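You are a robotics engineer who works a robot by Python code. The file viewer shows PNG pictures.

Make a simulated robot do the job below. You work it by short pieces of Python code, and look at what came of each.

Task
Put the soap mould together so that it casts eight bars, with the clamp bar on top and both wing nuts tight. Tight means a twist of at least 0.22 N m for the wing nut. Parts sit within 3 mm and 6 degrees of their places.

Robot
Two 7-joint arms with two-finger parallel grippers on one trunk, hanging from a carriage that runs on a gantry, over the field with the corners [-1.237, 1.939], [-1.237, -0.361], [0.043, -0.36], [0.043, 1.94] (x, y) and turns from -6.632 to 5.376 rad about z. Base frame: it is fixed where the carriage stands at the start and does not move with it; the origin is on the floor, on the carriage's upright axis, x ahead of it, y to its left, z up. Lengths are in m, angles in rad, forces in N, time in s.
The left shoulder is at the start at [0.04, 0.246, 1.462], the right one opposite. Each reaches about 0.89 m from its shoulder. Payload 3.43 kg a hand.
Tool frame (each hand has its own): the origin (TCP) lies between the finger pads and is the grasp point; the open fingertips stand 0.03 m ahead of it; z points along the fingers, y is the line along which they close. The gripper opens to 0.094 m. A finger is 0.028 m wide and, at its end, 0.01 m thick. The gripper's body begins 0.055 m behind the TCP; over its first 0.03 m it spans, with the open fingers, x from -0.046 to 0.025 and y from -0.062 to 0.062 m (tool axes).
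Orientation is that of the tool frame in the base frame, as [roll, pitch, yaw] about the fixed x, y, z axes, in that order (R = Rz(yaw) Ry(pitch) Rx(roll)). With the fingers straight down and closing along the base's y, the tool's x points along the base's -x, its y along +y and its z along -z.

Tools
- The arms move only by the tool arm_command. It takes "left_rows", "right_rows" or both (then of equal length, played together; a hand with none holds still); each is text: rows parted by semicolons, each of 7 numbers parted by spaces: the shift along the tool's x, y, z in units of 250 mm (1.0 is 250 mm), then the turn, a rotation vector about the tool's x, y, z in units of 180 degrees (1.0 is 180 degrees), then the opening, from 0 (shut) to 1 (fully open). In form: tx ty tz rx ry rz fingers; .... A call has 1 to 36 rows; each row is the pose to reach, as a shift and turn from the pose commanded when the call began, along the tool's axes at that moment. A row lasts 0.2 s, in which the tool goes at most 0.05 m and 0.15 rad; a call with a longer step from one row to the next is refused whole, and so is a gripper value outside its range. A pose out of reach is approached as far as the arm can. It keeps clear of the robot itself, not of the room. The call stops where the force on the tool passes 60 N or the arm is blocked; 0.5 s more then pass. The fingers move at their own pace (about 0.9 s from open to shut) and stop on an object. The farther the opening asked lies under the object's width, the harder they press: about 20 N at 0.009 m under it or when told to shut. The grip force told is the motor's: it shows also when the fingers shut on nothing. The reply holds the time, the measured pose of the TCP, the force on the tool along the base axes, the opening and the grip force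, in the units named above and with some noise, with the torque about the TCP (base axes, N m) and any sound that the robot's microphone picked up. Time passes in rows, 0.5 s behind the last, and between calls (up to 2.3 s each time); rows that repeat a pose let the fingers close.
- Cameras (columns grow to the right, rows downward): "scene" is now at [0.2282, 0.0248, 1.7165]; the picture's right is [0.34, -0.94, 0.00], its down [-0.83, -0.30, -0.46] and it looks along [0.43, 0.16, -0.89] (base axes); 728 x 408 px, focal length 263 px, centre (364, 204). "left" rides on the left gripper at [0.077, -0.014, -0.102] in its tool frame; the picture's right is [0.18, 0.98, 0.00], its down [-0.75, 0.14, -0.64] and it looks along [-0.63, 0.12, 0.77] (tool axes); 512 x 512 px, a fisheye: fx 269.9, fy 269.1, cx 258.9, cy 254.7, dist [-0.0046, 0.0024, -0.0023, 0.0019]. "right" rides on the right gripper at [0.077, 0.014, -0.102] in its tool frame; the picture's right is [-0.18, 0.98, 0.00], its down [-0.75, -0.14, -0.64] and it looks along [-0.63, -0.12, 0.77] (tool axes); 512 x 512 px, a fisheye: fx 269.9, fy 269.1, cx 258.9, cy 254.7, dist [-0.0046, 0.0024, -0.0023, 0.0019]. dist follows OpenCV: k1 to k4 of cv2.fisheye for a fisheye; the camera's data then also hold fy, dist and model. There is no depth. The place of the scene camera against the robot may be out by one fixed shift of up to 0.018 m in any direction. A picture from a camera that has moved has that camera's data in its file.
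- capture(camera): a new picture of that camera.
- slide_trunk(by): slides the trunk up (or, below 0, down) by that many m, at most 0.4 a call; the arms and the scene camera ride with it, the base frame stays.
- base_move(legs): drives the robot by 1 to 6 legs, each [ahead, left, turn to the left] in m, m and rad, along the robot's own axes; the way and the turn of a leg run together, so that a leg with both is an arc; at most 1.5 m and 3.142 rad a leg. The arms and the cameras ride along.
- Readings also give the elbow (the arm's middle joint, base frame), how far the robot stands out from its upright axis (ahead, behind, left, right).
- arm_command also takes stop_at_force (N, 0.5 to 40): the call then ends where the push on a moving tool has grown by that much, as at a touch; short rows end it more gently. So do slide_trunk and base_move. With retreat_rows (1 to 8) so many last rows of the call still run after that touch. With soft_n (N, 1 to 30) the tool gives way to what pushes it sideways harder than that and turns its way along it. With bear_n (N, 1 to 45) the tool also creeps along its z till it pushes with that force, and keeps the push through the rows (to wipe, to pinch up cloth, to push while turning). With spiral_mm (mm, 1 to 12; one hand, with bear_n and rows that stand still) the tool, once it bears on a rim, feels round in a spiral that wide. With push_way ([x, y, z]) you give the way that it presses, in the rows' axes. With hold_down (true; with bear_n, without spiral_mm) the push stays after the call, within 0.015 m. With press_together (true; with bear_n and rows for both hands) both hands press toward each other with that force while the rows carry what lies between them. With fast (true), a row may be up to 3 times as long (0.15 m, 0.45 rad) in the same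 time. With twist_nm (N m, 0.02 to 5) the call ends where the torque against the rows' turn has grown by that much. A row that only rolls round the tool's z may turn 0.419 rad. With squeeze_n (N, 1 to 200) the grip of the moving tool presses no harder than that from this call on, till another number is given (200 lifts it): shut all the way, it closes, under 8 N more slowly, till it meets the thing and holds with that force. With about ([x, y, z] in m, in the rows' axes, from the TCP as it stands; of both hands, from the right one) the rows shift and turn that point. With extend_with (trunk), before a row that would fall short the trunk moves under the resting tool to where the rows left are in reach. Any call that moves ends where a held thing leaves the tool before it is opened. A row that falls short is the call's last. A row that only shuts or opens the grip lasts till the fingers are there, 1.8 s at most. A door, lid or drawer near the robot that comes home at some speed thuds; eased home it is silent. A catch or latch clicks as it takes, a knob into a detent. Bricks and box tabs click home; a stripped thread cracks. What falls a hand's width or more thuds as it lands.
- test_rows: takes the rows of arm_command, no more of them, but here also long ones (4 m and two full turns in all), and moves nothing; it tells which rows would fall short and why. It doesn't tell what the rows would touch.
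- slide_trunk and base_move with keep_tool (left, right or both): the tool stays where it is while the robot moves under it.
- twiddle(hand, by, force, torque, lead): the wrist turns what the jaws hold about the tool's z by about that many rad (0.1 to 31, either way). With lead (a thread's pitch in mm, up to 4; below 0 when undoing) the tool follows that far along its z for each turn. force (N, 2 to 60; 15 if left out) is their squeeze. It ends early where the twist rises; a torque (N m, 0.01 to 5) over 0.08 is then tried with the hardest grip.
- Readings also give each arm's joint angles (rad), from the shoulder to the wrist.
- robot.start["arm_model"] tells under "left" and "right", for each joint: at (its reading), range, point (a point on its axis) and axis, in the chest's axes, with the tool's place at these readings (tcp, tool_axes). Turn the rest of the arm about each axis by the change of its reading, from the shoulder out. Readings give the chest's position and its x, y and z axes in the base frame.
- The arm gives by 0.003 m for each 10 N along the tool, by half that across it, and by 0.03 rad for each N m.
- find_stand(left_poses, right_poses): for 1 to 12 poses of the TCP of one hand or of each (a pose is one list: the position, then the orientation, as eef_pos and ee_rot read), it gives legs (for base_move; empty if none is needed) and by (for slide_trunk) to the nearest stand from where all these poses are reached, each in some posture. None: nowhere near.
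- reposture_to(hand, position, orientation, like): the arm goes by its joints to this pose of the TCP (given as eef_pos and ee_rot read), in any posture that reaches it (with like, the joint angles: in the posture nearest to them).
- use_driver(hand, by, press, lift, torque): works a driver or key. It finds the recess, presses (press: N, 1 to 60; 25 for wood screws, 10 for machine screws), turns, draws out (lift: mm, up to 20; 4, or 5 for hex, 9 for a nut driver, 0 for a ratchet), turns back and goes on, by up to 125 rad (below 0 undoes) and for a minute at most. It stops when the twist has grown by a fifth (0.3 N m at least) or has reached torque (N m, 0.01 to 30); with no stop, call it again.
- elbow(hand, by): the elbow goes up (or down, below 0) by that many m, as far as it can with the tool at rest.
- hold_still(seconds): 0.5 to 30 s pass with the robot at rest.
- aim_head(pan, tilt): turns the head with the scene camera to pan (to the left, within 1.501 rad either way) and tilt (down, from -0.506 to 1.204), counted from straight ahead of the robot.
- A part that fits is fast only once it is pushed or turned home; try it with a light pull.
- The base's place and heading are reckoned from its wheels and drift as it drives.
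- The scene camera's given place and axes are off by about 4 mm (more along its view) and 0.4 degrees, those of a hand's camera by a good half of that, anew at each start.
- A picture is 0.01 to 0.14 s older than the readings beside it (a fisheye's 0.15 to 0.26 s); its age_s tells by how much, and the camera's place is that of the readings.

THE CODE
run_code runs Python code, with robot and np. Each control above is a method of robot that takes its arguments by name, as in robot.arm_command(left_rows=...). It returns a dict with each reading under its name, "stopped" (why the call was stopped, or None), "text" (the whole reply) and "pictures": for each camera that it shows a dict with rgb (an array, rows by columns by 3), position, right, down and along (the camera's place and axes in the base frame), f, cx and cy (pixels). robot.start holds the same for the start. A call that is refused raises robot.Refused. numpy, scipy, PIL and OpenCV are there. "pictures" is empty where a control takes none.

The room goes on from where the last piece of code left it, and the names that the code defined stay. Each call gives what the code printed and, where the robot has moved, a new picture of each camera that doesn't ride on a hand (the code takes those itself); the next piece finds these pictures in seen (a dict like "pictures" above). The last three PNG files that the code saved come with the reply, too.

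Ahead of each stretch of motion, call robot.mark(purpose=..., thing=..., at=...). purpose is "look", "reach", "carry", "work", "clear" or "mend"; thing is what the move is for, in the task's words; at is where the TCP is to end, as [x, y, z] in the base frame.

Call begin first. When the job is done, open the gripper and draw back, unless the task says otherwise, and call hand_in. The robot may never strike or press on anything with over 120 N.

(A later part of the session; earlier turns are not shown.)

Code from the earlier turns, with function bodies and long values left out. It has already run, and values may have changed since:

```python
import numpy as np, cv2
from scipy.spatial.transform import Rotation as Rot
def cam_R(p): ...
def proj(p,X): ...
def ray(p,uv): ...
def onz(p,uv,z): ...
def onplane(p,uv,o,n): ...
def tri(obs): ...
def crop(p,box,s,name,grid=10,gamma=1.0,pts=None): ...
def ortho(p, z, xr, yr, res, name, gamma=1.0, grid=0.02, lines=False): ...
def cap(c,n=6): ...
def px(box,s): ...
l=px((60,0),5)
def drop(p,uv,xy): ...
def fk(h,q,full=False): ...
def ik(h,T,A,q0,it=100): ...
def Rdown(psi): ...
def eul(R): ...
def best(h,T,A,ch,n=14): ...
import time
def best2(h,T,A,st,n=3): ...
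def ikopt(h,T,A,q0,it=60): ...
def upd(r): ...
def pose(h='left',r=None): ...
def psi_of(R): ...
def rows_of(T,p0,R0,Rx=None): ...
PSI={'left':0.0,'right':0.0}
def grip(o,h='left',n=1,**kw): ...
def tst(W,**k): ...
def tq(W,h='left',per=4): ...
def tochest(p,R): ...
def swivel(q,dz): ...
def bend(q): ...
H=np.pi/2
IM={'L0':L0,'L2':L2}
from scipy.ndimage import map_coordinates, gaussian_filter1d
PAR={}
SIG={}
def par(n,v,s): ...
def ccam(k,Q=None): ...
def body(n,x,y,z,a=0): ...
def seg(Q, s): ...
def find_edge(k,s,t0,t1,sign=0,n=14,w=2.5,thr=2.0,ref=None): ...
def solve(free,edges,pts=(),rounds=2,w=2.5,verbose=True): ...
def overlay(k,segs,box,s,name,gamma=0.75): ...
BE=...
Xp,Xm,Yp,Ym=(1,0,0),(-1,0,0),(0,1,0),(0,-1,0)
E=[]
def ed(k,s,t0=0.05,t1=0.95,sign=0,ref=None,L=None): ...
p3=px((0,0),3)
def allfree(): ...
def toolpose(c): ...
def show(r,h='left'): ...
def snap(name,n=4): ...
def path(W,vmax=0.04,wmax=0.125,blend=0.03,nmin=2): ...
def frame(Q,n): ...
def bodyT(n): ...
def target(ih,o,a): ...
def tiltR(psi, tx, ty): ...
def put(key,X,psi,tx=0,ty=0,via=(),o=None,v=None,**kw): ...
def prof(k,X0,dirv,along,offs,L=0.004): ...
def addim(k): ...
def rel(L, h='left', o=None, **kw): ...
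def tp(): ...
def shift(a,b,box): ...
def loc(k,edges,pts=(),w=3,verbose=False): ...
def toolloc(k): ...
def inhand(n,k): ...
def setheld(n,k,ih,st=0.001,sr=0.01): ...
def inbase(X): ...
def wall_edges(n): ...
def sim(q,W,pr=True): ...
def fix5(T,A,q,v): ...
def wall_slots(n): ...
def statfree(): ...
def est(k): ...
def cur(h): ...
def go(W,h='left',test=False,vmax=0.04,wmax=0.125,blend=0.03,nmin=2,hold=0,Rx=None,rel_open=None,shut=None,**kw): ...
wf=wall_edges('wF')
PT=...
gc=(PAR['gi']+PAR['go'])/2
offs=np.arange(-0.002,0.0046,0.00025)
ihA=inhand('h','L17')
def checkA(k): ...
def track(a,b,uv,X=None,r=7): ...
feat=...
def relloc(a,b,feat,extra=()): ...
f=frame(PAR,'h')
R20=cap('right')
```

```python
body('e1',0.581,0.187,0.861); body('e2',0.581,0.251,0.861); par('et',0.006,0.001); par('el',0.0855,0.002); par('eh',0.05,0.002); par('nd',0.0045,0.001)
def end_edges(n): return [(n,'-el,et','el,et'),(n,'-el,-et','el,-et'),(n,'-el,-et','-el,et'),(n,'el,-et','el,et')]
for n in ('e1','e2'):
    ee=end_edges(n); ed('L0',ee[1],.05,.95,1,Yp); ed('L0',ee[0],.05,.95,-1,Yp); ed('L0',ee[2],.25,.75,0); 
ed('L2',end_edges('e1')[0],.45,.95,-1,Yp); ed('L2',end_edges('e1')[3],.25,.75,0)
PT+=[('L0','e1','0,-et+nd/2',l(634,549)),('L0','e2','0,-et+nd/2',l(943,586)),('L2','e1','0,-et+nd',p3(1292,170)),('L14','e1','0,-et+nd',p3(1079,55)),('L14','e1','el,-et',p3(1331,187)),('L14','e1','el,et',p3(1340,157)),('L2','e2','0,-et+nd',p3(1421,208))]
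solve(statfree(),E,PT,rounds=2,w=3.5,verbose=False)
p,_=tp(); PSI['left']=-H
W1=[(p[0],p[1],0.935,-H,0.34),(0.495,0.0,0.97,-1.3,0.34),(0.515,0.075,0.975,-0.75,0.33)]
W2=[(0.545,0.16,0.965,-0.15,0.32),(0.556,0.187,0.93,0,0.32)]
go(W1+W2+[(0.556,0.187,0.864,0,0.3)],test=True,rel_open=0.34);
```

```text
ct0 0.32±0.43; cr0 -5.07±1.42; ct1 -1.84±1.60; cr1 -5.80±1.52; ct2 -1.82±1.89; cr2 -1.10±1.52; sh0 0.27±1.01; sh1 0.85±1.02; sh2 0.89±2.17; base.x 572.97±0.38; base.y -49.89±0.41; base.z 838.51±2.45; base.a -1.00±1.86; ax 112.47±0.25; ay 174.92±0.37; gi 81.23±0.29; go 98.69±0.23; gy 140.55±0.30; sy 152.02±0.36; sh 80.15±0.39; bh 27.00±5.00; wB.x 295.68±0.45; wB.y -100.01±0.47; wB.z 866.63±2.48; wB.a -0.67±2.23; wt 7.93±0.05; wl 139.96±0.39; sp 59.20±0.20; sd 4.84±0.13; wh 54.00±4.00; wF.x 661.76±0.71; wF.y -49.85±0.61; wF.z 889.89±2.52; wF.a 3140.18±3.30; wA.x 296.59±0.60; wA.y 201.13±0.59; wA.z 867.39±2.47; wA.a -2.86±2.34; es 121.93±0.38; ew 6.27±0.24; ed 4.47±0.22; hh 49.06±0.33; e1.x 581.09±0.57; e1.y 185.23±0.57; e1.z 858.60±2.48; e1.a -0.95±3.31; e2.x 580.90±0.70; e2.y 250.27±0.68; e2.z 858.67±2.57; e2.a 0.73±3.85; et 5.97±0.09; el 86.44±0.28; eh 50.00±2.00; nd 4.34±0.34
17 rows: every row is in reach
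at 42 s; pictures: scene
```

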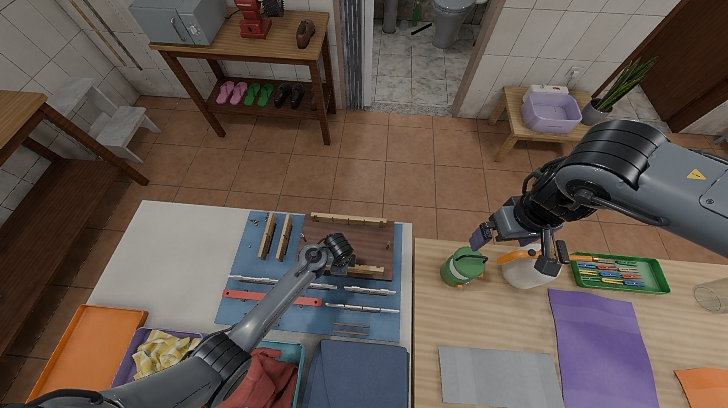

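```python
def vprof(k,X0,along,zs,L=0.01,ch=0):
    return prof(k,X0,(0,0,1),along,zs,L)[:,ch]
zs=np.arange(0.002,-0.0111,-0.0005)
print('mm ',' '.join('%4.1f'%(z*1e3) for z in zs))
fb=frame(PAR,'base')
for k,X,al,L in (('L4',fb(-PAR['gi'],-0.05),(0,1,0),.02),('L4',fb(-PAR['gi'],0.05),(0,1,0),.02),('L10',fb(-PAR['go'],0.0),(0,1,0),.02),('L10',fb(-PAR['go'],-0.08),(0,1,0),.02),('L7',fb(-gc,-PAR['gy']),(1,0,0),.004),('L3',fb(PAR['go'],-0.09),(0,1,0),.02)):
    print(k,' '.join('%4.0f'%v for v in vprof(k,X,al,zs,L)))
zs=np.arange(-0.040,-0.0621,-0.001)
print('mm ',' '.join('%4.0f'%(z*1e3) for z in zs))
for k,n,x,y,al in (('L14','wA',PAR['wt'],-0.095,(0,1,0)),('L3','wB',PAR['wt'],0.09,(0,1,0)),('L3','wA',PAR['wt'],-0.095,(0,1,0)),('L2','e1',0.072,-PAR['et'],(1,0,0)),('L14','e1',0.07,-PAR['et'],(1,0,0)),('L14','e1',-0.075,-PAR['et'],(1,0,0)),('L2','e2',0.072,-PAR['et'],(1,0,0))):
    pr=prof(k,frame(PAR,n)(x,y,0),(0,0,1),al,zs,0.004)
    print(k,n,' '.join('%4.0f'%v for v in pr[:,0]-pr[:,2]))
zs=np.arange(-0.018,-0.034,-0.001); print('mm ',' '.join('%4.0f'%(z*1e3) for z in zs))
for k,X,al in (('L4',fb(-PAR['ax'],-0.1),(0,1,0)),('L15',fb(-0.05,PAR['ay']),(1,0,0)),('L0',fb(-0.05,PAR['ay']),(1,0,0))):
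    print(k,' '.join('%4.0f'%v for v in vprof(k,X,al,zs,.01,2)))
```

```text
mm   2.0  1.5  1.0  0.5  0.0 -0.5 -1.0 -1.5 -2.0 -2.5 -3.0 -3.5 -4.0 -4.5 -5.0 -5.5 -6.0 -6.5 -7.0 -7.5 -8.0 -8.5 -9.0 -9.5 -10.0 -10.5 -11.0
L4   89   86   79   70   59   48   38   29   23   19   16   15   15   15   17   20   25   31   39   46   53   58   62   64   65   66   67
L4   84   81   75   67   59   50   42   34   28   24   20   19   19   20   23   27   31   37   43   49   55   60   64   66   68   69   69
L10   60   59   57   51   43   32   21   13    9    7    7    7    6    6    6    5    6    7   10   15   22   27   31   33   34   35   36
L10   80   78   75   70   62   51   40   30   23   18   16   16   16   16   16   16   18   22   28   37   46   54   60   63   64   64   65
L7   87   80   72   64   54   44   35   28   23   18   16   15   16   18   21   25   28   33   37   41   45   48   51   53   55   56   57
L3   86   80   73   64   54   45   36   30   25   21   20   20   21   23   26   29   34   39   44   49   54   58   61   63   64   65   65
mm   -40  -41  -42  -43  -44  -45  -46  -47  -48  -49  -50  -51  -52  -53  -54  -55  -56  -57  -58  -59  -60  -61  -62
L14 wA   32   31   31   30   30   29   29   28   27   27   26   25   23   22   17   13    3   -6  -18  -27  -37  -42  -47
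L3 wB   23   22   21   20   20   19   18   18   17   16   15   13   11    8    4   -1   -5  -11  -15  -19  -23  -25  -27
L3 wA   27   26   26   25   25   24   24   23   22   20   18   14   10    5   -1   -8  -15  -22  -29  -35  -40  -44  -47
L2 e1   27   27   26   25   24   20   16   11    4   -3  -10  -18  -25  -30  -36  -40  -43  -46  -48  -49  -50  -51  -51
L14 e1   17   16   14   13   11   10    8    6    5    4    3    2    2    2    2    3    4    5    6    7    8    9    9
L14 e1    0   -0   -1   -1   -2   -3   -4   -4   -5   -6   -8   -9  -10  -12  -13  -15  -17  -18  -20  -21  -23  -24  -26
L2 e2   23   21   19   16   13    9    4   -3  -10  -17  -25  -31  -37  -41  -44  -46  -48  -49  -49  -50  -50  -51  -51
mm   -18  -19  -20  -21  -22  -23  -24  -25  -26  -27  -28  -29  -30  -31  -32  -33  -34
L4   16   16   15   14   13   12   12   11   16   28   47   66   82   90   93   95   95
L15   19   18   18   17   17   17   17   18   24   34   49   67   84   96  103  106  107
L0   25   25   24   23   23   23   26   30   38   48   59   72   84   94  101  106  109
at 42 s; pictures: none, as the robot has not moved
```

```python
robot.mark(purpose='work',thing='second long wall',at=[0.4835,-0.0515,0.886])
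rel([(0,0,-z) for z in (1.5,3,4.5,6,7.5,9)],stop_at_force=15)
snap('L21')
relloc('L17','L21',[(p3(*uv),z) for uv,z in feat[:-1]])
print(shift('L19','L21',(290,112,315,140)),shift('L19','L21',(262,238,276,256)))
```

```text
t 43.8 stop stopped in row 5 (left hand): the force on the tool changed by as much as was asked; the commanded pose now lies on the row's line, as far along as the tool got | p [ 0.484  -0.0506  0.8883] psi -90.30 tilt [ 0.22 -0.2 ] F [0.0, 0.6, 0.4] T [-0.02, 0.0, 0.01] w 0.0202 gf 20.2 q [ 0.07  0.08 -0.25  1.27 -0.38 -1.3  -0.71]
    ["stopped in row 5 (left hand): the force on the tool changed by as much as was asked; the commanded pose now lies on the row's line, as far along as the tool got"]

res [0.4 0.8 0.4 0.2 0.1 0.2 0.3 0.5 0.1 0.5 0.6 0.2 0.3 0.3 0.5 0.4 0.3 0.2 0.2 0.1]
moved mm [ -0.091   -1.6784 -12.0752] rot deg [-0.1365 -0.0183 -0.4806]
[0.3807 0.1281] [ 0.2309 -0.0171]
at 44 s; pictures: scene
```

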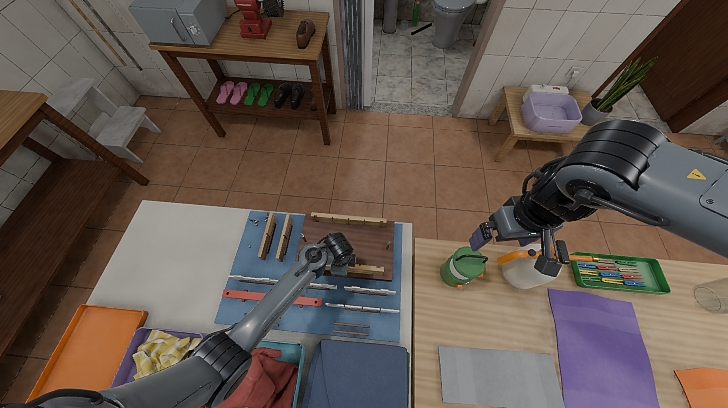

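```python
PAR['wh']=0.056; SIG['wh']=(0.056,0.0005)
p,_=tp()
W1=[(p[0],p[1],0.935,-H,0.34),(0.495,0.0,0.97,-1.3,0.34),(0.515,0.075,0.975,-0.75,0.33)]
robot.mark(purpose='clear',thing='second long wall',at=[0.515,0.075,0.975])
go(W1,rel_open=0.34,hold=1)
snap('L22')
robot.mark(purpose='reach',thing='end wall',at=[0.556,0.1855,0.863])
go([(0.545,0.16,0.965,-0.15,0.32),(0.556,0.1855,0.925,0,0.32)],hold=1)
snap('L23')
body('wN',*frame(PAR,'base')(-gc,0,0.050),0)
wn=wall_edges('wN')
def wall_eslots(n): return [(n,'wt-ed,%s-ew'%e,'wt-ed,%s+ew'%e) for e in ('-es','es')]+[(n,'wt,%s%s'%(e,f_),'wt-ed,%s%s'%(e,f_)) for e in ('-es','es') for f_ in ('-ew','+ew')]
ALL=list(BE.values())[:4]+wf+wn+wall_slots('wF')+wall_slots('wN')+wall_eslots('wF')+wall_eslots('wN')
overlay('L22',ALL+end_edges('e1'),(0,0,512,300),3,'a.png')
overlay('L23',ALL+end_edges('e1')+end_edges('e2'),(0,0,512,300),3,'b.png')
```

```text
t 47.5 stop None | p [0.5154 0.074  0.9746] psi -43.01 tilt [-0.26 -0.12] F [-0.4, -0.6, -0.2] T [0.01, 0.01, 0.04] w 0.0314 gf 0.2 q [-0.03 -0.01  0.18  1.61 -0.22 -1.58 -0.46]
t 49.5 stop None | p [0.5548 0.1874 0.926 ] psi 0.13 tilt [-0.13  0.05] F [0.1, 0.0, 0.1] T [-0.01, 0.0, -0.01] w 0.0314 gf 0.0 q [ 0.11  0.04  0.41  1.31  0.03 -1.43 -0.19]
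at 50 s; pictures: scene, a.png, b.png
```

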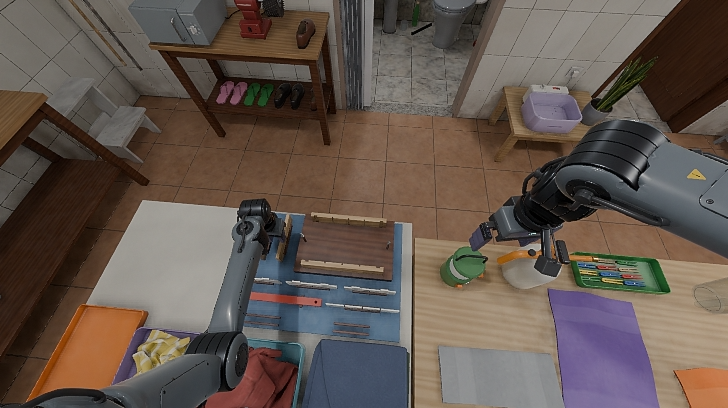

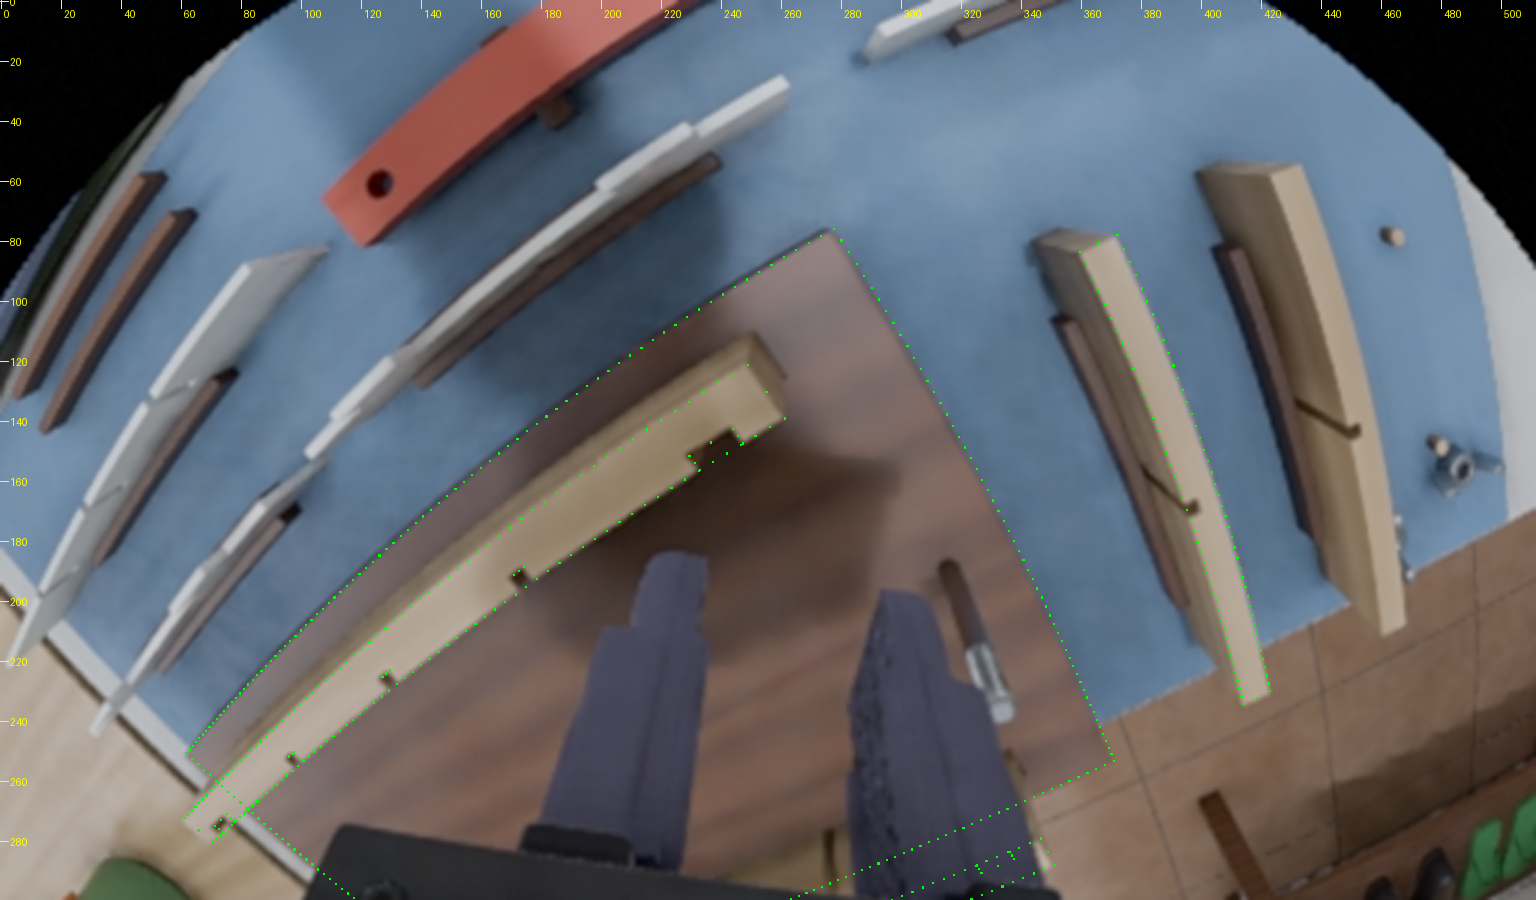

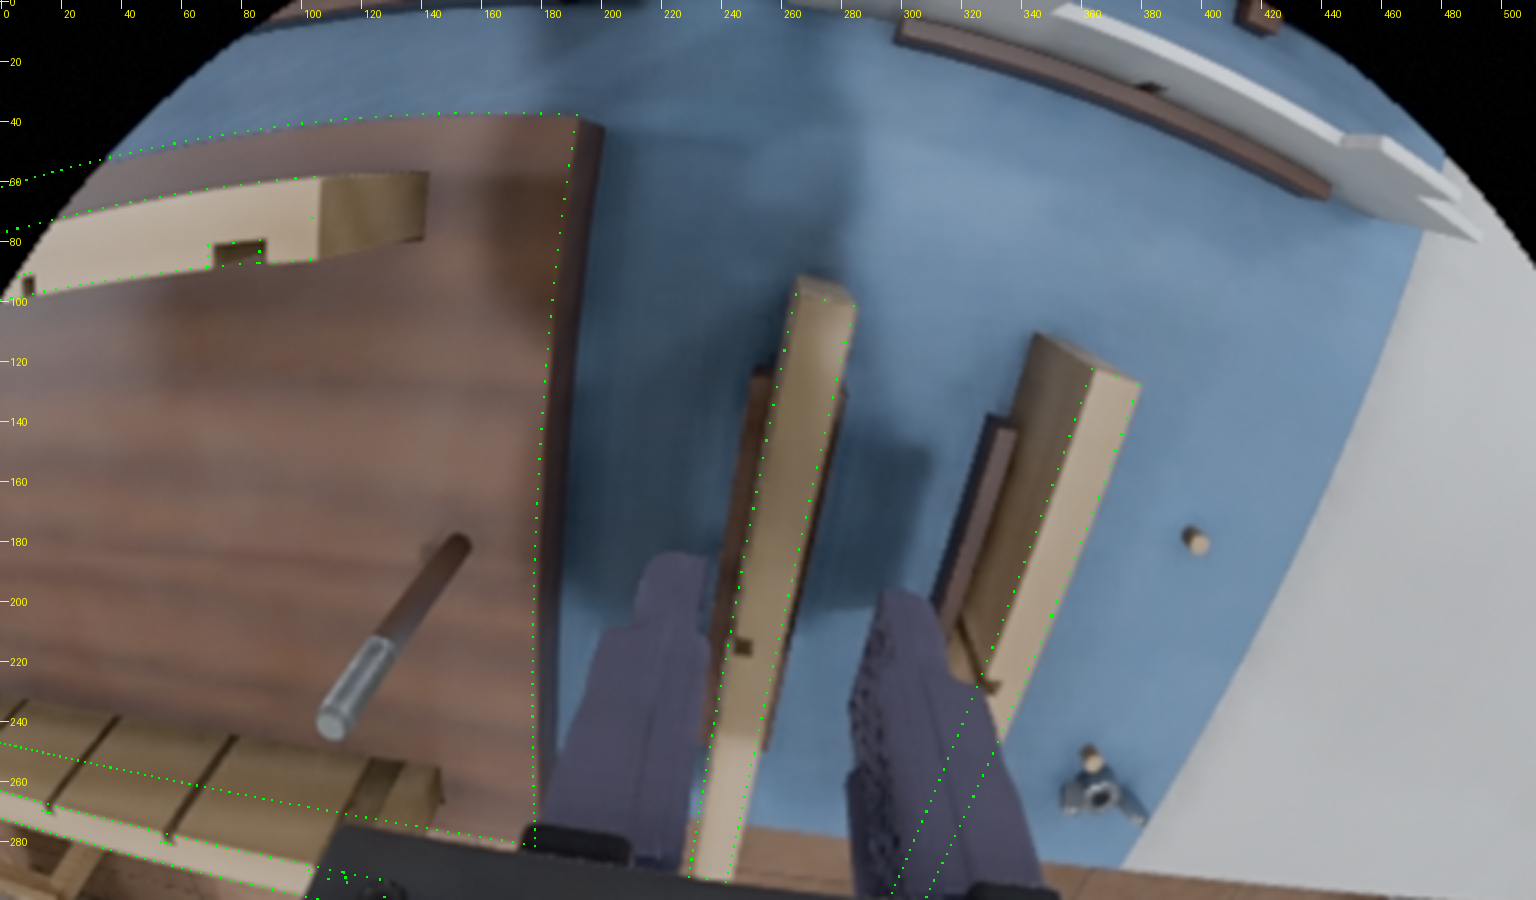

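```python
ee1=end_edges('e1'); ee2=end_edges('e2')
ed('L22','near',.1,.97,0); ed('L22','left',.03,.95,0); ed('L22',wn[0],.05,.86,-1,Xp); ed('L22',wn[1],.05,.95,1,Xp)
ed('L22',ee1[0],.05,.95,-1,Yp); ed('L22',ee1[1],.05,.95,1,Yp); ed('L22',ee1[3],.25,.75,-1,Xp); ed('L22',ee1[2],.25,.75,1,Xp); ed('L22',ee2[0],.05,.95,-1,Yp); ed('L22',ee2[1],.05,.95,1,Yp); ed('L22',ee2[3],.25,.75,-1,Xp); ed('L22',ee2[2],.25,.75,1,Xp)
ed('L23','left',.03,.9,-1,Yp); ed('L23','near',.7,.97,0); ed('L23',wn[0],.74,.88,-1,Xp); ed('L23',wn[1],.76,.97,1,Xp); ed('L23',wn[2],.2,.8,-1,Yp)
ed('L23',('wN','wt-ed,es-ew','wt-ed,es+ew'),.25,.75,-1,Xp); ed('L23',('wN','wt,es-ew','wt-ed,es-ew'),.3,.7,-1,Yp); ed('L23',('wN','wt,es+ew','wt-ed,es+ew'),.3,.7,1,Yp)
ed('L23',wf[0],.12,.5,1,Xp); ed('L23',wf[1],.14,.5,-1,Xp)
ed('L23',ee1[0],.05,.9,-1,Yp); ed('L23',ee1[1],.05,.9,1,Yp); ed('L23',ee1[2],.25,.75,1,Xp); ed('L23',ee2[0],.05,.55,-1,Yp); ed('L23',ee2[1],.05,.45,1,Yp); ed('L23',ee2[2],.25,.75,1,Xp)
PT+=[('L22','base','0,sy,sh',p3(1003,712)),('L23','base','0,sy,sh',p3(333,727)),('L23','base','0,sy,0',p3(459,546)),('L23','e1','0,-et+nd/2',p3(743,648)),
('L22','wN','wt-sd/2,sp',p3(521,578)),('L22','wN','wt-sd/2,0',p3(388,680)),('L22','wN','wt-sd/2,-sp',p3(294,759)),('L23','wN','wt-sd/2,sp',p3(28,286)),('L23','wF','wt-sd/2,-sp',p3(169,839)),('L23','wF','wt-sd/2,0',p3(48,809))]
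t0=time.time(); solve(statfree(),E,PT,rounds=2,w=3,verbose=False); print(time.time()-t0)
overlay('L23',ALL+ee1+ee2,(0,30,300,300),5,'a.png')
```

```text
ct0 0.28±0.38; cr0 -5.37±1.20; ct1 -2.05±1.54; cr1 -5.46±1.35; ct2 -2.07±1.83; cr2 -1.27±1.39; sh0 0.38±0.94; sh1 1.06±0.94; sh2 1.85±1.82; base.x 572.99±0.36; base.y -49.66±0.39; base.z 838.64±2.38; base.a -0.45±1.69; ax 112.52±0.23; ay 174.93±0.34; gi 81.24±0.28; go 98.68±0.22; gy 140.57±0.28; sy 152.19±0.32; sh 80.02±0.31; bh 27.00±5.00; wB.x 295.60±0.44; wB.y -100.11±0.45; wB.z 866.52±2.41; wB.a 0.02±2.10; wt 7.97±0.04; wl 140.33±0.33; sp 59.28±0.18; sd 4.90±0.12; wh 56.00±0.50; wF.x 662.23±0.60; wF.y -49.98±0.55; wF.z 889.31±2.40; wF.a 3141.45±2.93; wA.x 296.57±0.56; wA.y 201.54±0.53; wA.z 867.41±2.40; wA.a -3.91±2.24; es 122.33±0.29; ew 6.46±0.09; ed 4.81±0.13; hh 49.15±0.32; e1.x 581.00±0.50; e1.y 185.44±0.48; e1.z 858.64±2.39; e1.a 1.78±2.21; e2.x 580.63±0.58; e2.y 250.42±0.59; e2.z 858.77±2.41; e2.a 1.58±2.64; et 5.95±0.05; el 86.51±0.21; eh 50.00±2.00; nd 4.50±0.27; wN.x 482.79±0.38; wN.y -49.87±0.66; wN.z 888.48±2.45; wN.a 1.76±2.41
50.66395974159241
at 50 s; pictures: a.png
```

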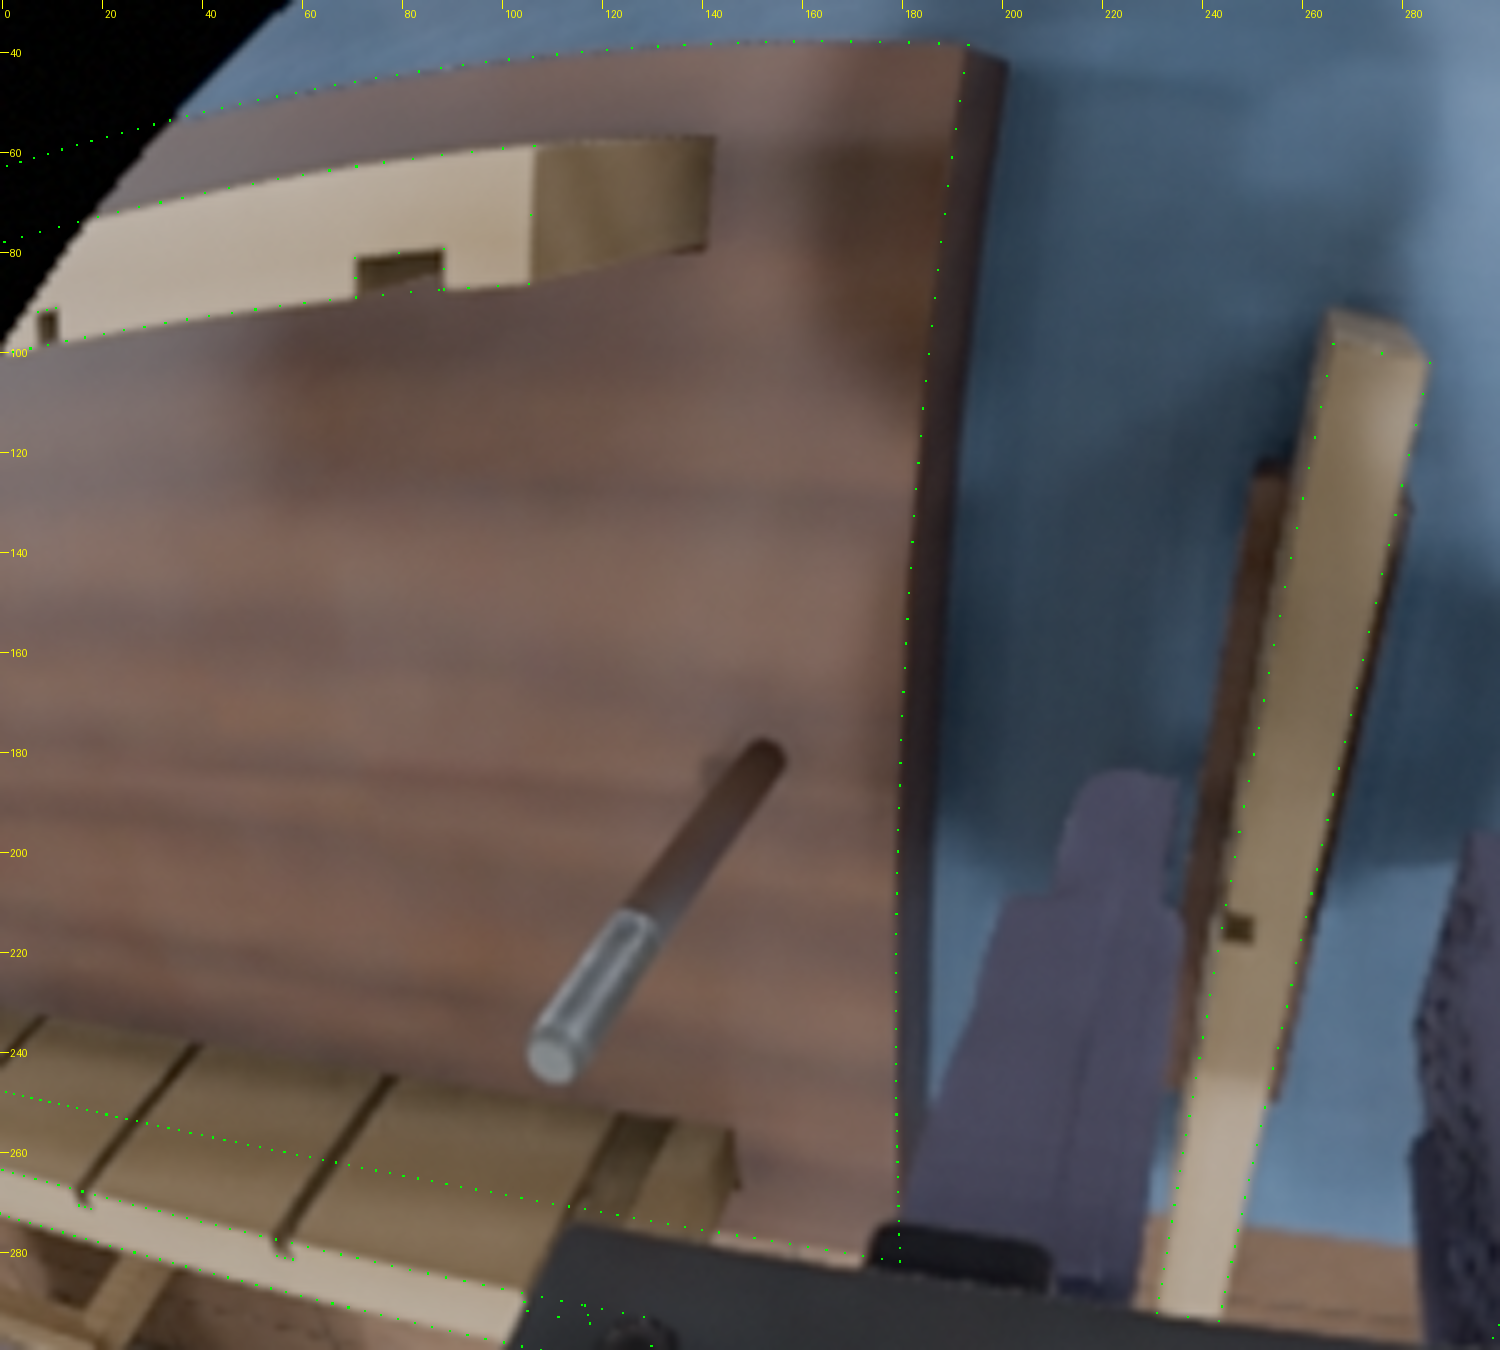

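```python
est('L23')
robot.mark(purpose='reach',thing='end wall',at=[0.556,0.1854,0.860])
go([(0.556,0.1854,0.885,0.001,0.3),(0.556,0.1854,0.860,0.001,0.28,0.015)],vmax=0.03,shut=0)
snap('L24')
overlay('L24',ALL+ee1+ee2,(0,0,512,300),3,'a.png')
```

```text
t 51.6 stop None | p [0.5567 0.1856 0.8584] psi 0.23 tilt [0.3  0.01] F [-0.5, 0.0, -0.8] T [0.0, 0.0, 0.01] w 0.0157 gf 19.4 q [ 0.18  0.07  0.41  1.01  0.03 -1.2  -0.18]
at 52 s; pictures: scene, a.png
```

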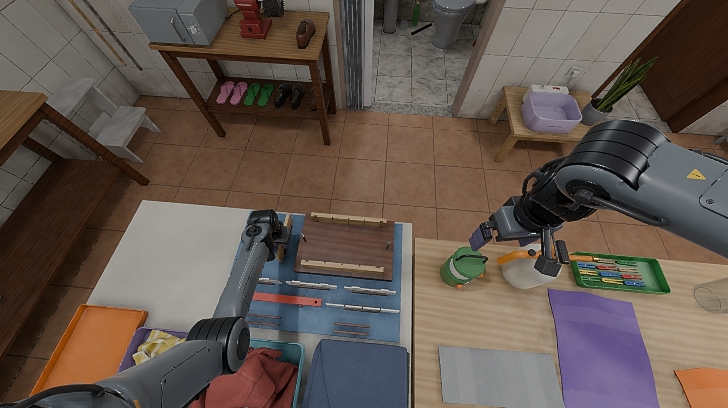

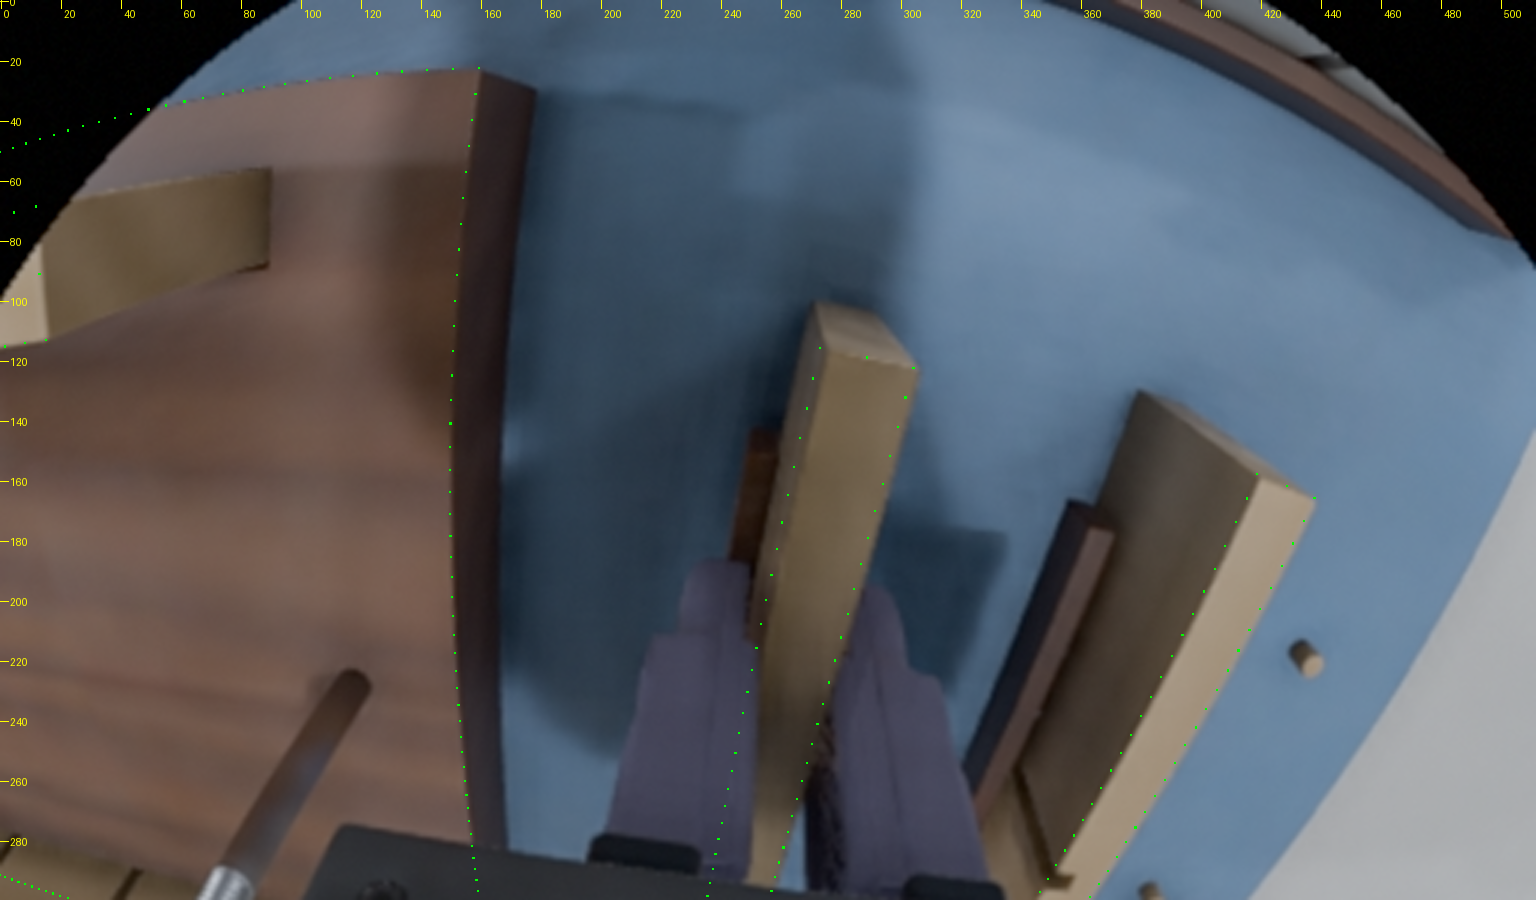

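```python
k='L24'; Eb=[]
ed(k,'left',.03,.7,-1,Yp,Eb); ed(k,'near',.78,.97,0,None,Eb); ed(k,ee2[0],.05,.5,-1,Yp,Eb); ed(k,ee2[1],.05,.45,1,Yp,Eb); ed(k,ee2[2],.25,.75,1,Xp,Eb); ed(k,wn[2],.05,.4,-1,Yp,Eb)
loc(k,Eb,[(k,'base','0,sy,0',p3(352,687))],verbose=True)
c=ccam(k); X=frame(PAR,'e2')(-PAR['el'],-PAR['et'],0); print('e2 bottom',drop(c,p3(1140,389),X[:2])-X)
X=fb(-PAR['ax'],PAR['ay']); print('base bottom',drop(c,p3(537,89),X[:2])-X)
X=frame(PAR,'wN')(-PAR['wt'],PAR['wl'],0); print('wN foot',drop(c,p3(271,167),X[:2])-X)
ihE0=inhand('e1',k); print(ihE0[0],np.degrees(Rot.from_matrix(ihE0[1]).as_euler('xyz')),toolloc(k)[0])
HEe=end_edges('h')+[('h','-el,-et,-eh','el,-et,-eh'),('h','-el,-et,-eh','-el,et,-eh')]
PAR['eh']=0.0485
fr=setheld('h',k,ihE0,st=0.0007,sr=0.006); Eh=[]
ed(k,HEe[0],.02,.28,-1,Yp,Eh); ed(k,HEe[0],.48,.66,1,Yp,Eh); ed(k,HEe[1],.02,.25,1,Yp,Eh); ed(k,HEe[2],.2,.8,-1,Xp,Eh); ed(k,HEe[4],.02,.2,1,Yp,Eh); ed(k,HEe[5],.2,.8,1,Xp,Eh)
solve(fr,Eh,[],rounds=3,w=3)
ihE=inhand('h',k); print(ihE[0],np.degrees(Rot.from_matrix(ihE[1]).as_euler('xyz')))
overlay(k,HEe,(220,80,340,300),5,'a.png',gamma=0.6)
```

```text
L24 ('base', '-ax,ay', 'ax,ay') 13 med -0.30 sd 0.16
L24 ('base', '-ax,-ay', '-ax,ay') 8 med 0.17 sd 0.16
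L24 ('e2', '-el,et', 'el,et') 14 med 0.09 sd 0.11
L24 ('e2', '-el,-et', 'el,-et') 14 med -0.01 sd 0.07
L24 ('e2', '-el,-et', '-el,et') 14 med 0.00 sd 0.06
('L24', 'base', '0,sy,0') [ 0.91 -0.7 ]

e2 bottom [-0.0001  0.     -0.0479]
base bottom [ 0.0002 -0.0001 -0.0294]
wN foot [-0.0002  0.     -0.0511]
[-0.0245 -0.0005 -0.0009] [ 179.8865   -0.3188 -179.8109] [0.5565 0.1858 0.8576]
L24 ('h', '-el,et', 'el,et') 14 med 0.31 sd 0.44
L24 ('h', '-el,et', 'el,et') 6 med -0.07 sd 0.12
L24 ('h', '-el,-et', 'el,-et') 14 med -0.30 sd 0.31
L24 ('h', '-el,-et', '-el,et') 14 med -0.01 sd 0.17
L24 ('h', '-el,-et,-eh', 'el,-et,-eh') 14 med 0.10 sd 0.26
L24 ('h', '-el,-et,-eh', '-el,et,-eh') 14 med 0.09 sd 0.37
h.x 581.01±0.11; h.y 186.07±0.14; h.z 858.39±0.57; h.rx -6.32±2.61; h.ry -1.29±2.38; h.a 2.26±1.78
[-0.0245  0.0001 -0.0006] [ 179.5245   -0.2447 -179.8388]
at 52 s; pictures: a.png
```

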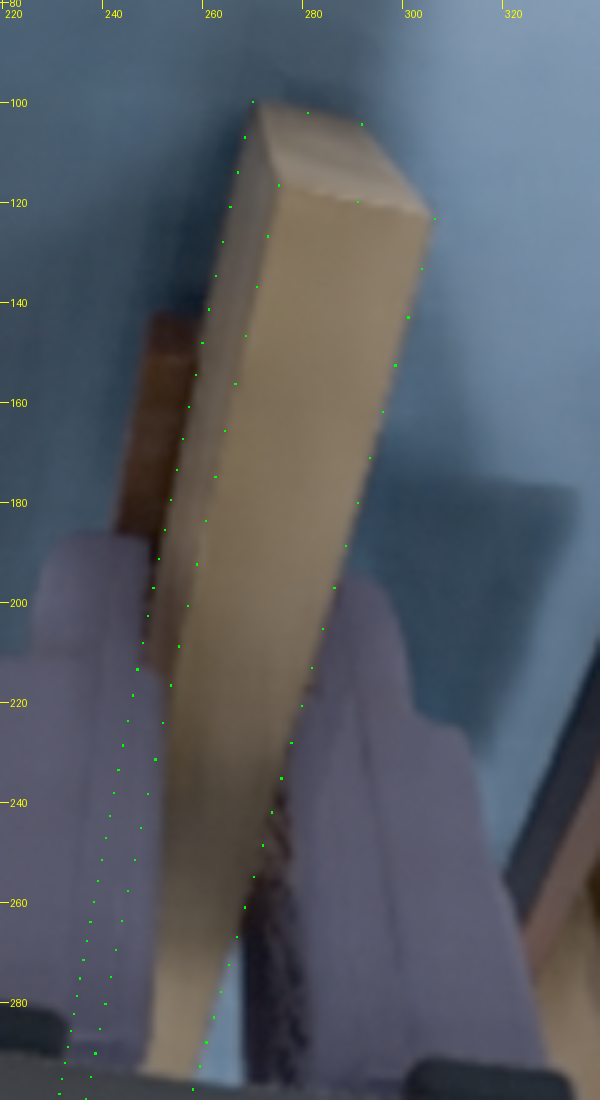

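```python
PAR['eh']=0.0495
def slotmid(e): return (frame(PAR,'wN')(PAR['wt']-PAR['ed'],e)+frame(PAR,'wF')(PAR['wt']-PAR['ed'],-e))/2
Gs=slotmid(PAR['es']); Gs[0]=0.5729; print(Gs)
keyE=ihE[0]+ihE[1]@np.array([0,0,-PAR['eh']]); print(keyE)
robot.mark(purpose='carry',thing='end wall',at=[0.548,0.0725,0.888])
p,_=tp()
put(keyE,Gs+[0,0,0.005],-0.002,0.25,0.0,via=[(p[0],p[1],0.88,0.003,0,0.012),(0.556,0.183,0.955,0,0),(0.553,0.15,0.985,0,0),(0.549,0.078,0.985,0,0),(0.5485,0.0725,0.965,0,0,0.02)],v=0.01,blend=0.02,hold=1)
snap('L25'); setheld('h','L25',ihE)
overlay('L25',ALL+HEe,(0,0,512,300),3,'a.png')
overlay('L25',ALL+HEe,(230,60,330,160),10,'b.png')
```

```text
[0.5729 0.0724 0.8889]
[-0.0243 -0.0003  0.0488]
t 54.4 stop None | p [0.5485 0.0728 0.9421] psi -0.13 tilt [0.1  0.12] F [1.0, -0.2, -0.1] T [0.0, 0.01, 0.02] w 0.0157 gf 20.0 q [ 0.08  0.    0.12  1.4   0.12 -1.48  0.  ]
   key at [0.5729 0.0725 0.8933] err mm [-0.03  0.08 -0.6 ] dpsi -0.01
at 54 s; pictures: scene, a.png, b.png
```

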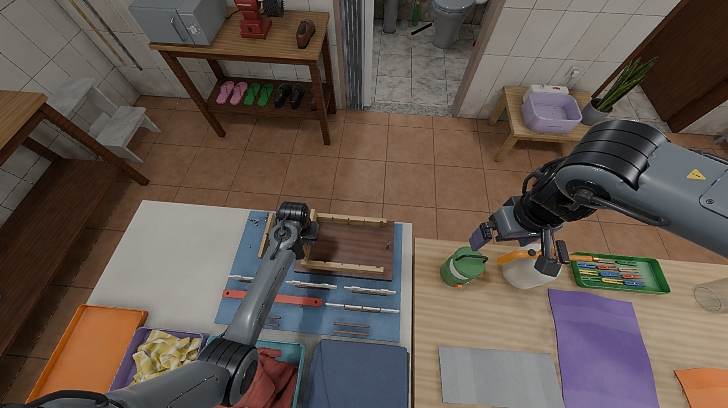

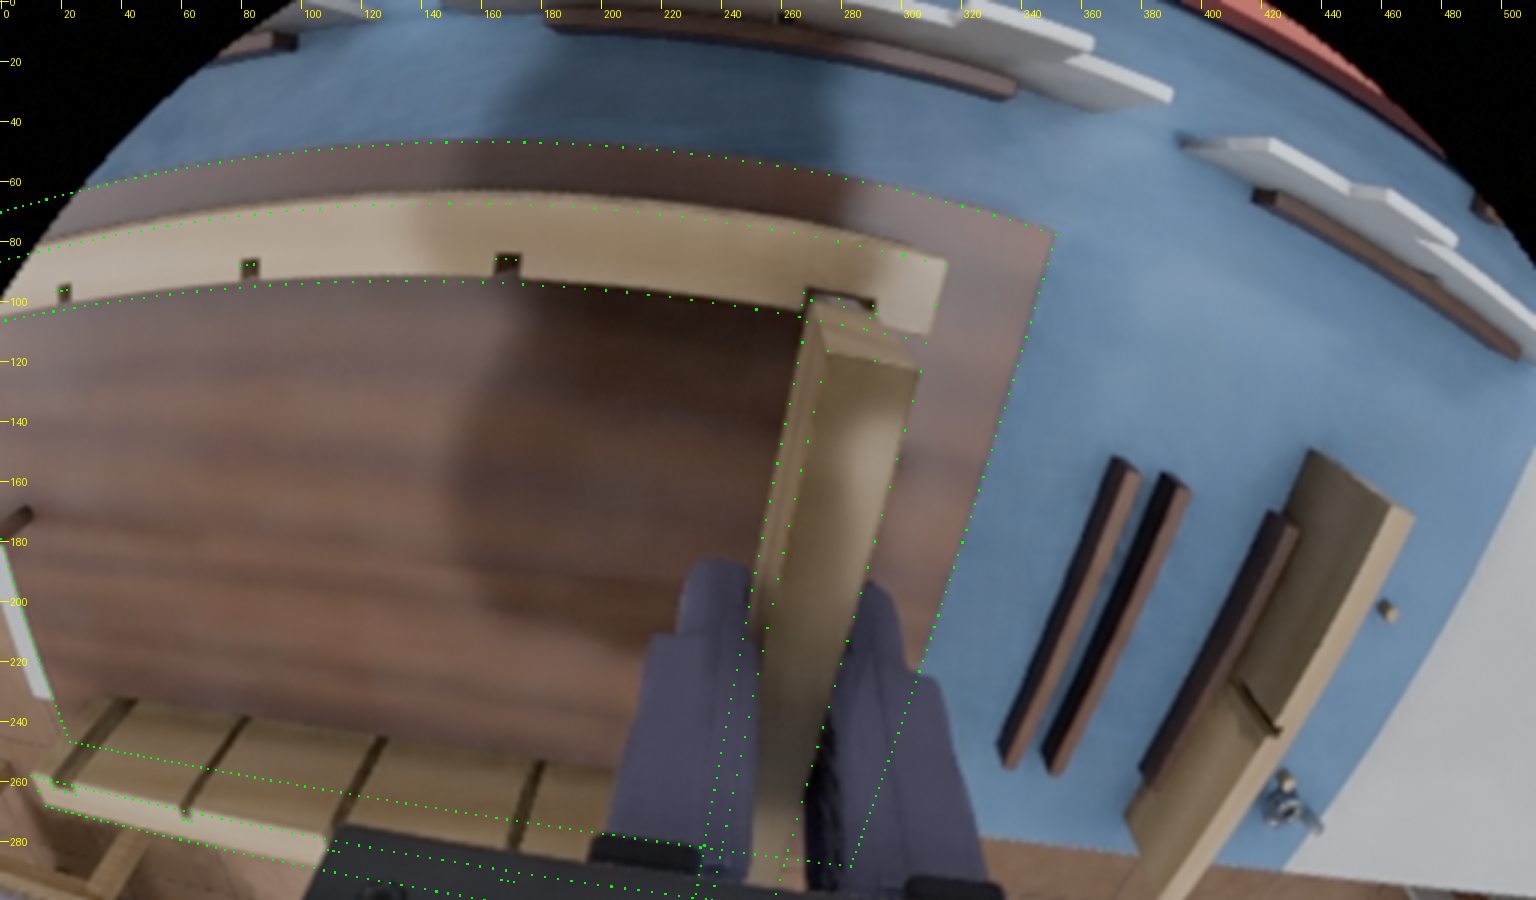

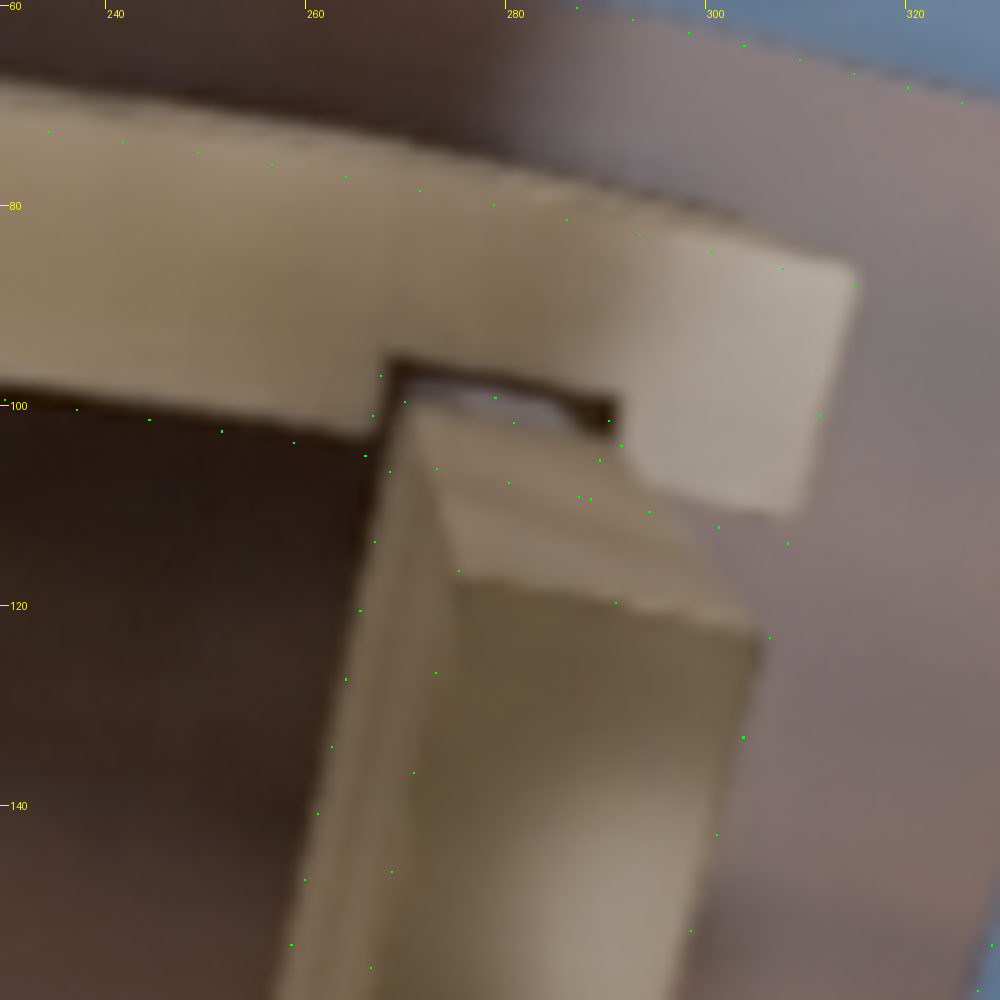

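```python
def find_edge(k,s,t0,t1,sign=0,n=14,w=2.5,thr=2.0,ref=None):
    c=ccam(k); A,B=seg(PAR,s); img=IM[k]['rgb'].astype(np.float32); out=[]
    o=np.arange(-w-3,w+3.01,0.1)
    for t in np.linspace(t0,t1,n):
        X=A+(B-A)*t; u=proj(c,X); d=proj(c,X+(B-A)*1e-3)-u; d/=np.linalg.norm(d); nr=np.array([-d[1],d[0]])
        if ref is not None and (proj(c,X+np.array(ref)*1e-3)-u)@nr<0: nr=-nr
        if not(3<u[0]<508 and 3<u[1]<508) or np.hypot(u[0]-256,u[1]-256)>292: continue
        G_=(u+o[:,None,None]*nr+np.linspace(-1.5,1.5,5)[None,:,None]*d).astype(np.float32)
        pr=cv2.remap(img,G_[...,0],G_[...,1],cv2.INTER_CUBIC,borderMode=cv2.BORDER_REPLICATE).mean(1)
        if sign=='r':
            m=-gaussian_filter1d(pr.mean(1),12); m=m-m.min()
        else:
            g=gaussian_filter1d(pr,5,axis=0,order=1)*10
            m=np.linalg.norm(g,axis=1)/np.sqrt(3) if sign==0 else sign*g.mean(1)
        m[np.abs(o)>w]=-1e9; i=np.argmax(m)
        if m[i]<thr or abs(o[i])>w-0.15: continue
        out.append((t,u+o[i]*nr,nr))
    return out
def vslot(n,e): return (n,'wt,%s,0'%e,'wt,%s,-hh'%e)
k='L25'; Eb=[]
ed(k,wn[0],.3,.88,-1,Xp,Eb); ed(k,wn[2],.2,.8,-1,Yp,Eb); ed(k,('wN','wt-ed,es-ew','wt-ed,es+ew'),.2,.8,-1,Xp,Eb); ed(k,('wN','wt,es-ew','wt-ed,es-ew'),.4,.75,-1,Yp,Eb); ed(k,('wN','wt,es+ew','wt-ed,es+ew'),.65,.8,1,Yp,Eb)
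ed(k,'left',.03,.55,0,None,Eb); ed(k,'near',.4,.97,0,None,Eb); ed(k,wf[0],.55,.9,1,Xp,Eb); ed(k,wf[1],.58,.97,-1,Xp,Eb)
for e,t0_ in (('-sp',.45),('0',.3),('sp',.15)): ed(k,vslot('wF',e),t0_,.9,'r',None,Eb)
Pb=[(k,'wN','wt-sd/2,sp',p3(508,266)),(k,'wN','wt-sd/2,0',p3(250,269)),(k,'wN','wt-sd/2,-sp',p3(64,293))]
loc(k,Eb,Pb,w=4,verbose=True)
fr=setheld('h',k,ihE,st=0.0005,sr=0.005); Eh=[]
ed(k,HEe[0],.02,.28,0,Yp,Eh); ed(k,HEe[0],.48,.66,0,Yp,Eh); ed(k,HEe[2],.2,.8,-1,Xp,Eh); ed(k,HEe[4],.02,.2,1,Yp,Eh); ed(k,('h','-el,et,0','-el,et,-eh'),.1,.4,0,None,Eh)
solve(fr,Eh,[(k,'h','-el,-et,-eh',(230+412/10-.5,60+402/10-.5)),(k,'h','-el,-et,0',(230+458/10-.5,60+575/10-.5))],rounds=2,w=2)
def endcheck(e,flip=1):
    f=frame(PAR,'h'); n_=f(-flip*PAR['el'],0,-PAR['eh']); f_=f(flip*PAR['el'],0,-PAR['eh'])
    print('near end - slot bottom',np.round((n_-frame(PAR,'wN')(PAR['wt']-PAR['ed'],e))*1e3,2),' far end - slot bottom',np.round((f_-frame(PAR,'wF')(PAR['wt']-PAR['ed'],-e))*1e3,2))
endcheck(PAR['es']); print(toolloc(k)[0],np.degrees(Rot.from_matrix(bodyT('h')[1]).as_euler('xyz')))
overlay('L25',ALL+HEe,(230,60,330,160),10,'b.png')
```

```text
L25 ('wN', 'wt,-wl', 'wt,wl') 14 med -0.10 sd 0.14
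L25 ('wN', '-wt,wl', 'wt,wl') 14 med 0.07 sd 0.12
L25 ('wN', 'wt-ed,es-ew', 'wt-ed,es+ew') 14 med 0.45 sd 0.12
L25 ('wN', 'wt,es-ew', 'wt-ed,es-ew') 14 med 0.02 sd 0.05
L25 ('wN', 'wt,es+ew', 'wt-ed,es+ew') 14 med -0.78 sd 0.07
L25 ('base', '-ax,ay', 'ax,ay') 14 med -0.01 sd 0.12
L25 ('base', '-ax,-ay', '-ax,ay') 14 med -0.31 sd 0.23
L25 ('wF', 'wt,-wl', 'wt,wl') 13 med 0.09 sd 0.11
L25 ('wF', '-wt,-wl', '-wt,wl') 14 med -0.30 sd 0.13
L25 ('wF', 'wt,-sp,0', 'wt,-sp,-hh') 14 med 0.41 sd 0.13
L25 ('wF', 'wt,0,0', 'wt,0,-hh') 14 med 0.06 sd 0.13
L25 ('wF', 'wt,sp,0', 'wt,sp,-hh') 14 med -0.19 sd 0.12
('L25', 'wN', 'wt-sd/2,sp') [-0.04 -0.32]
('L25', 'wN', 'wt-sd/2,0') [-0.26  0.29]
('L25', 'wN', 'wt-sd/2,-sp') [-0.08  0.47]

L25 ('h', '-el,et', 'el,et') 14 med -0.11 sd 0.48
L25 ('h', '-el,et', 'el,et') 7 med 0.20 sd 0.15
L25 ('h', '-el,-et', '-el,et') 14 med 0.21 sd 0.15
L25 ('h', '-el,-et,-eh', 'el,-et,-eh') 14 med 0.10 sd 0.17
L25 ('h', '-el,et,0', '-el,et,-eh') 12 med 0.28 sd 0.29
('L25', 'h', '-el,-et,-eh') [-0.75  0.06]
('L25', 'h', '-el,-et,0') [-0.11 -0.42]
h.x 574.22±0.09; h.y 72.29±0.13; h.z 943.62±0.45; h.rx -4.93±2.40; h.ry 1.15±3.14; h.a -10.87±1.66
near end - slot bottom [1.92 0.52 5.74]  far end - slot bottom [ 1.57 -1.25  4.71]
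[0.5496 0.0729 0.9432] [-0.2827  0.066  -0.6231]
at 54 s; pictures: b.png
```

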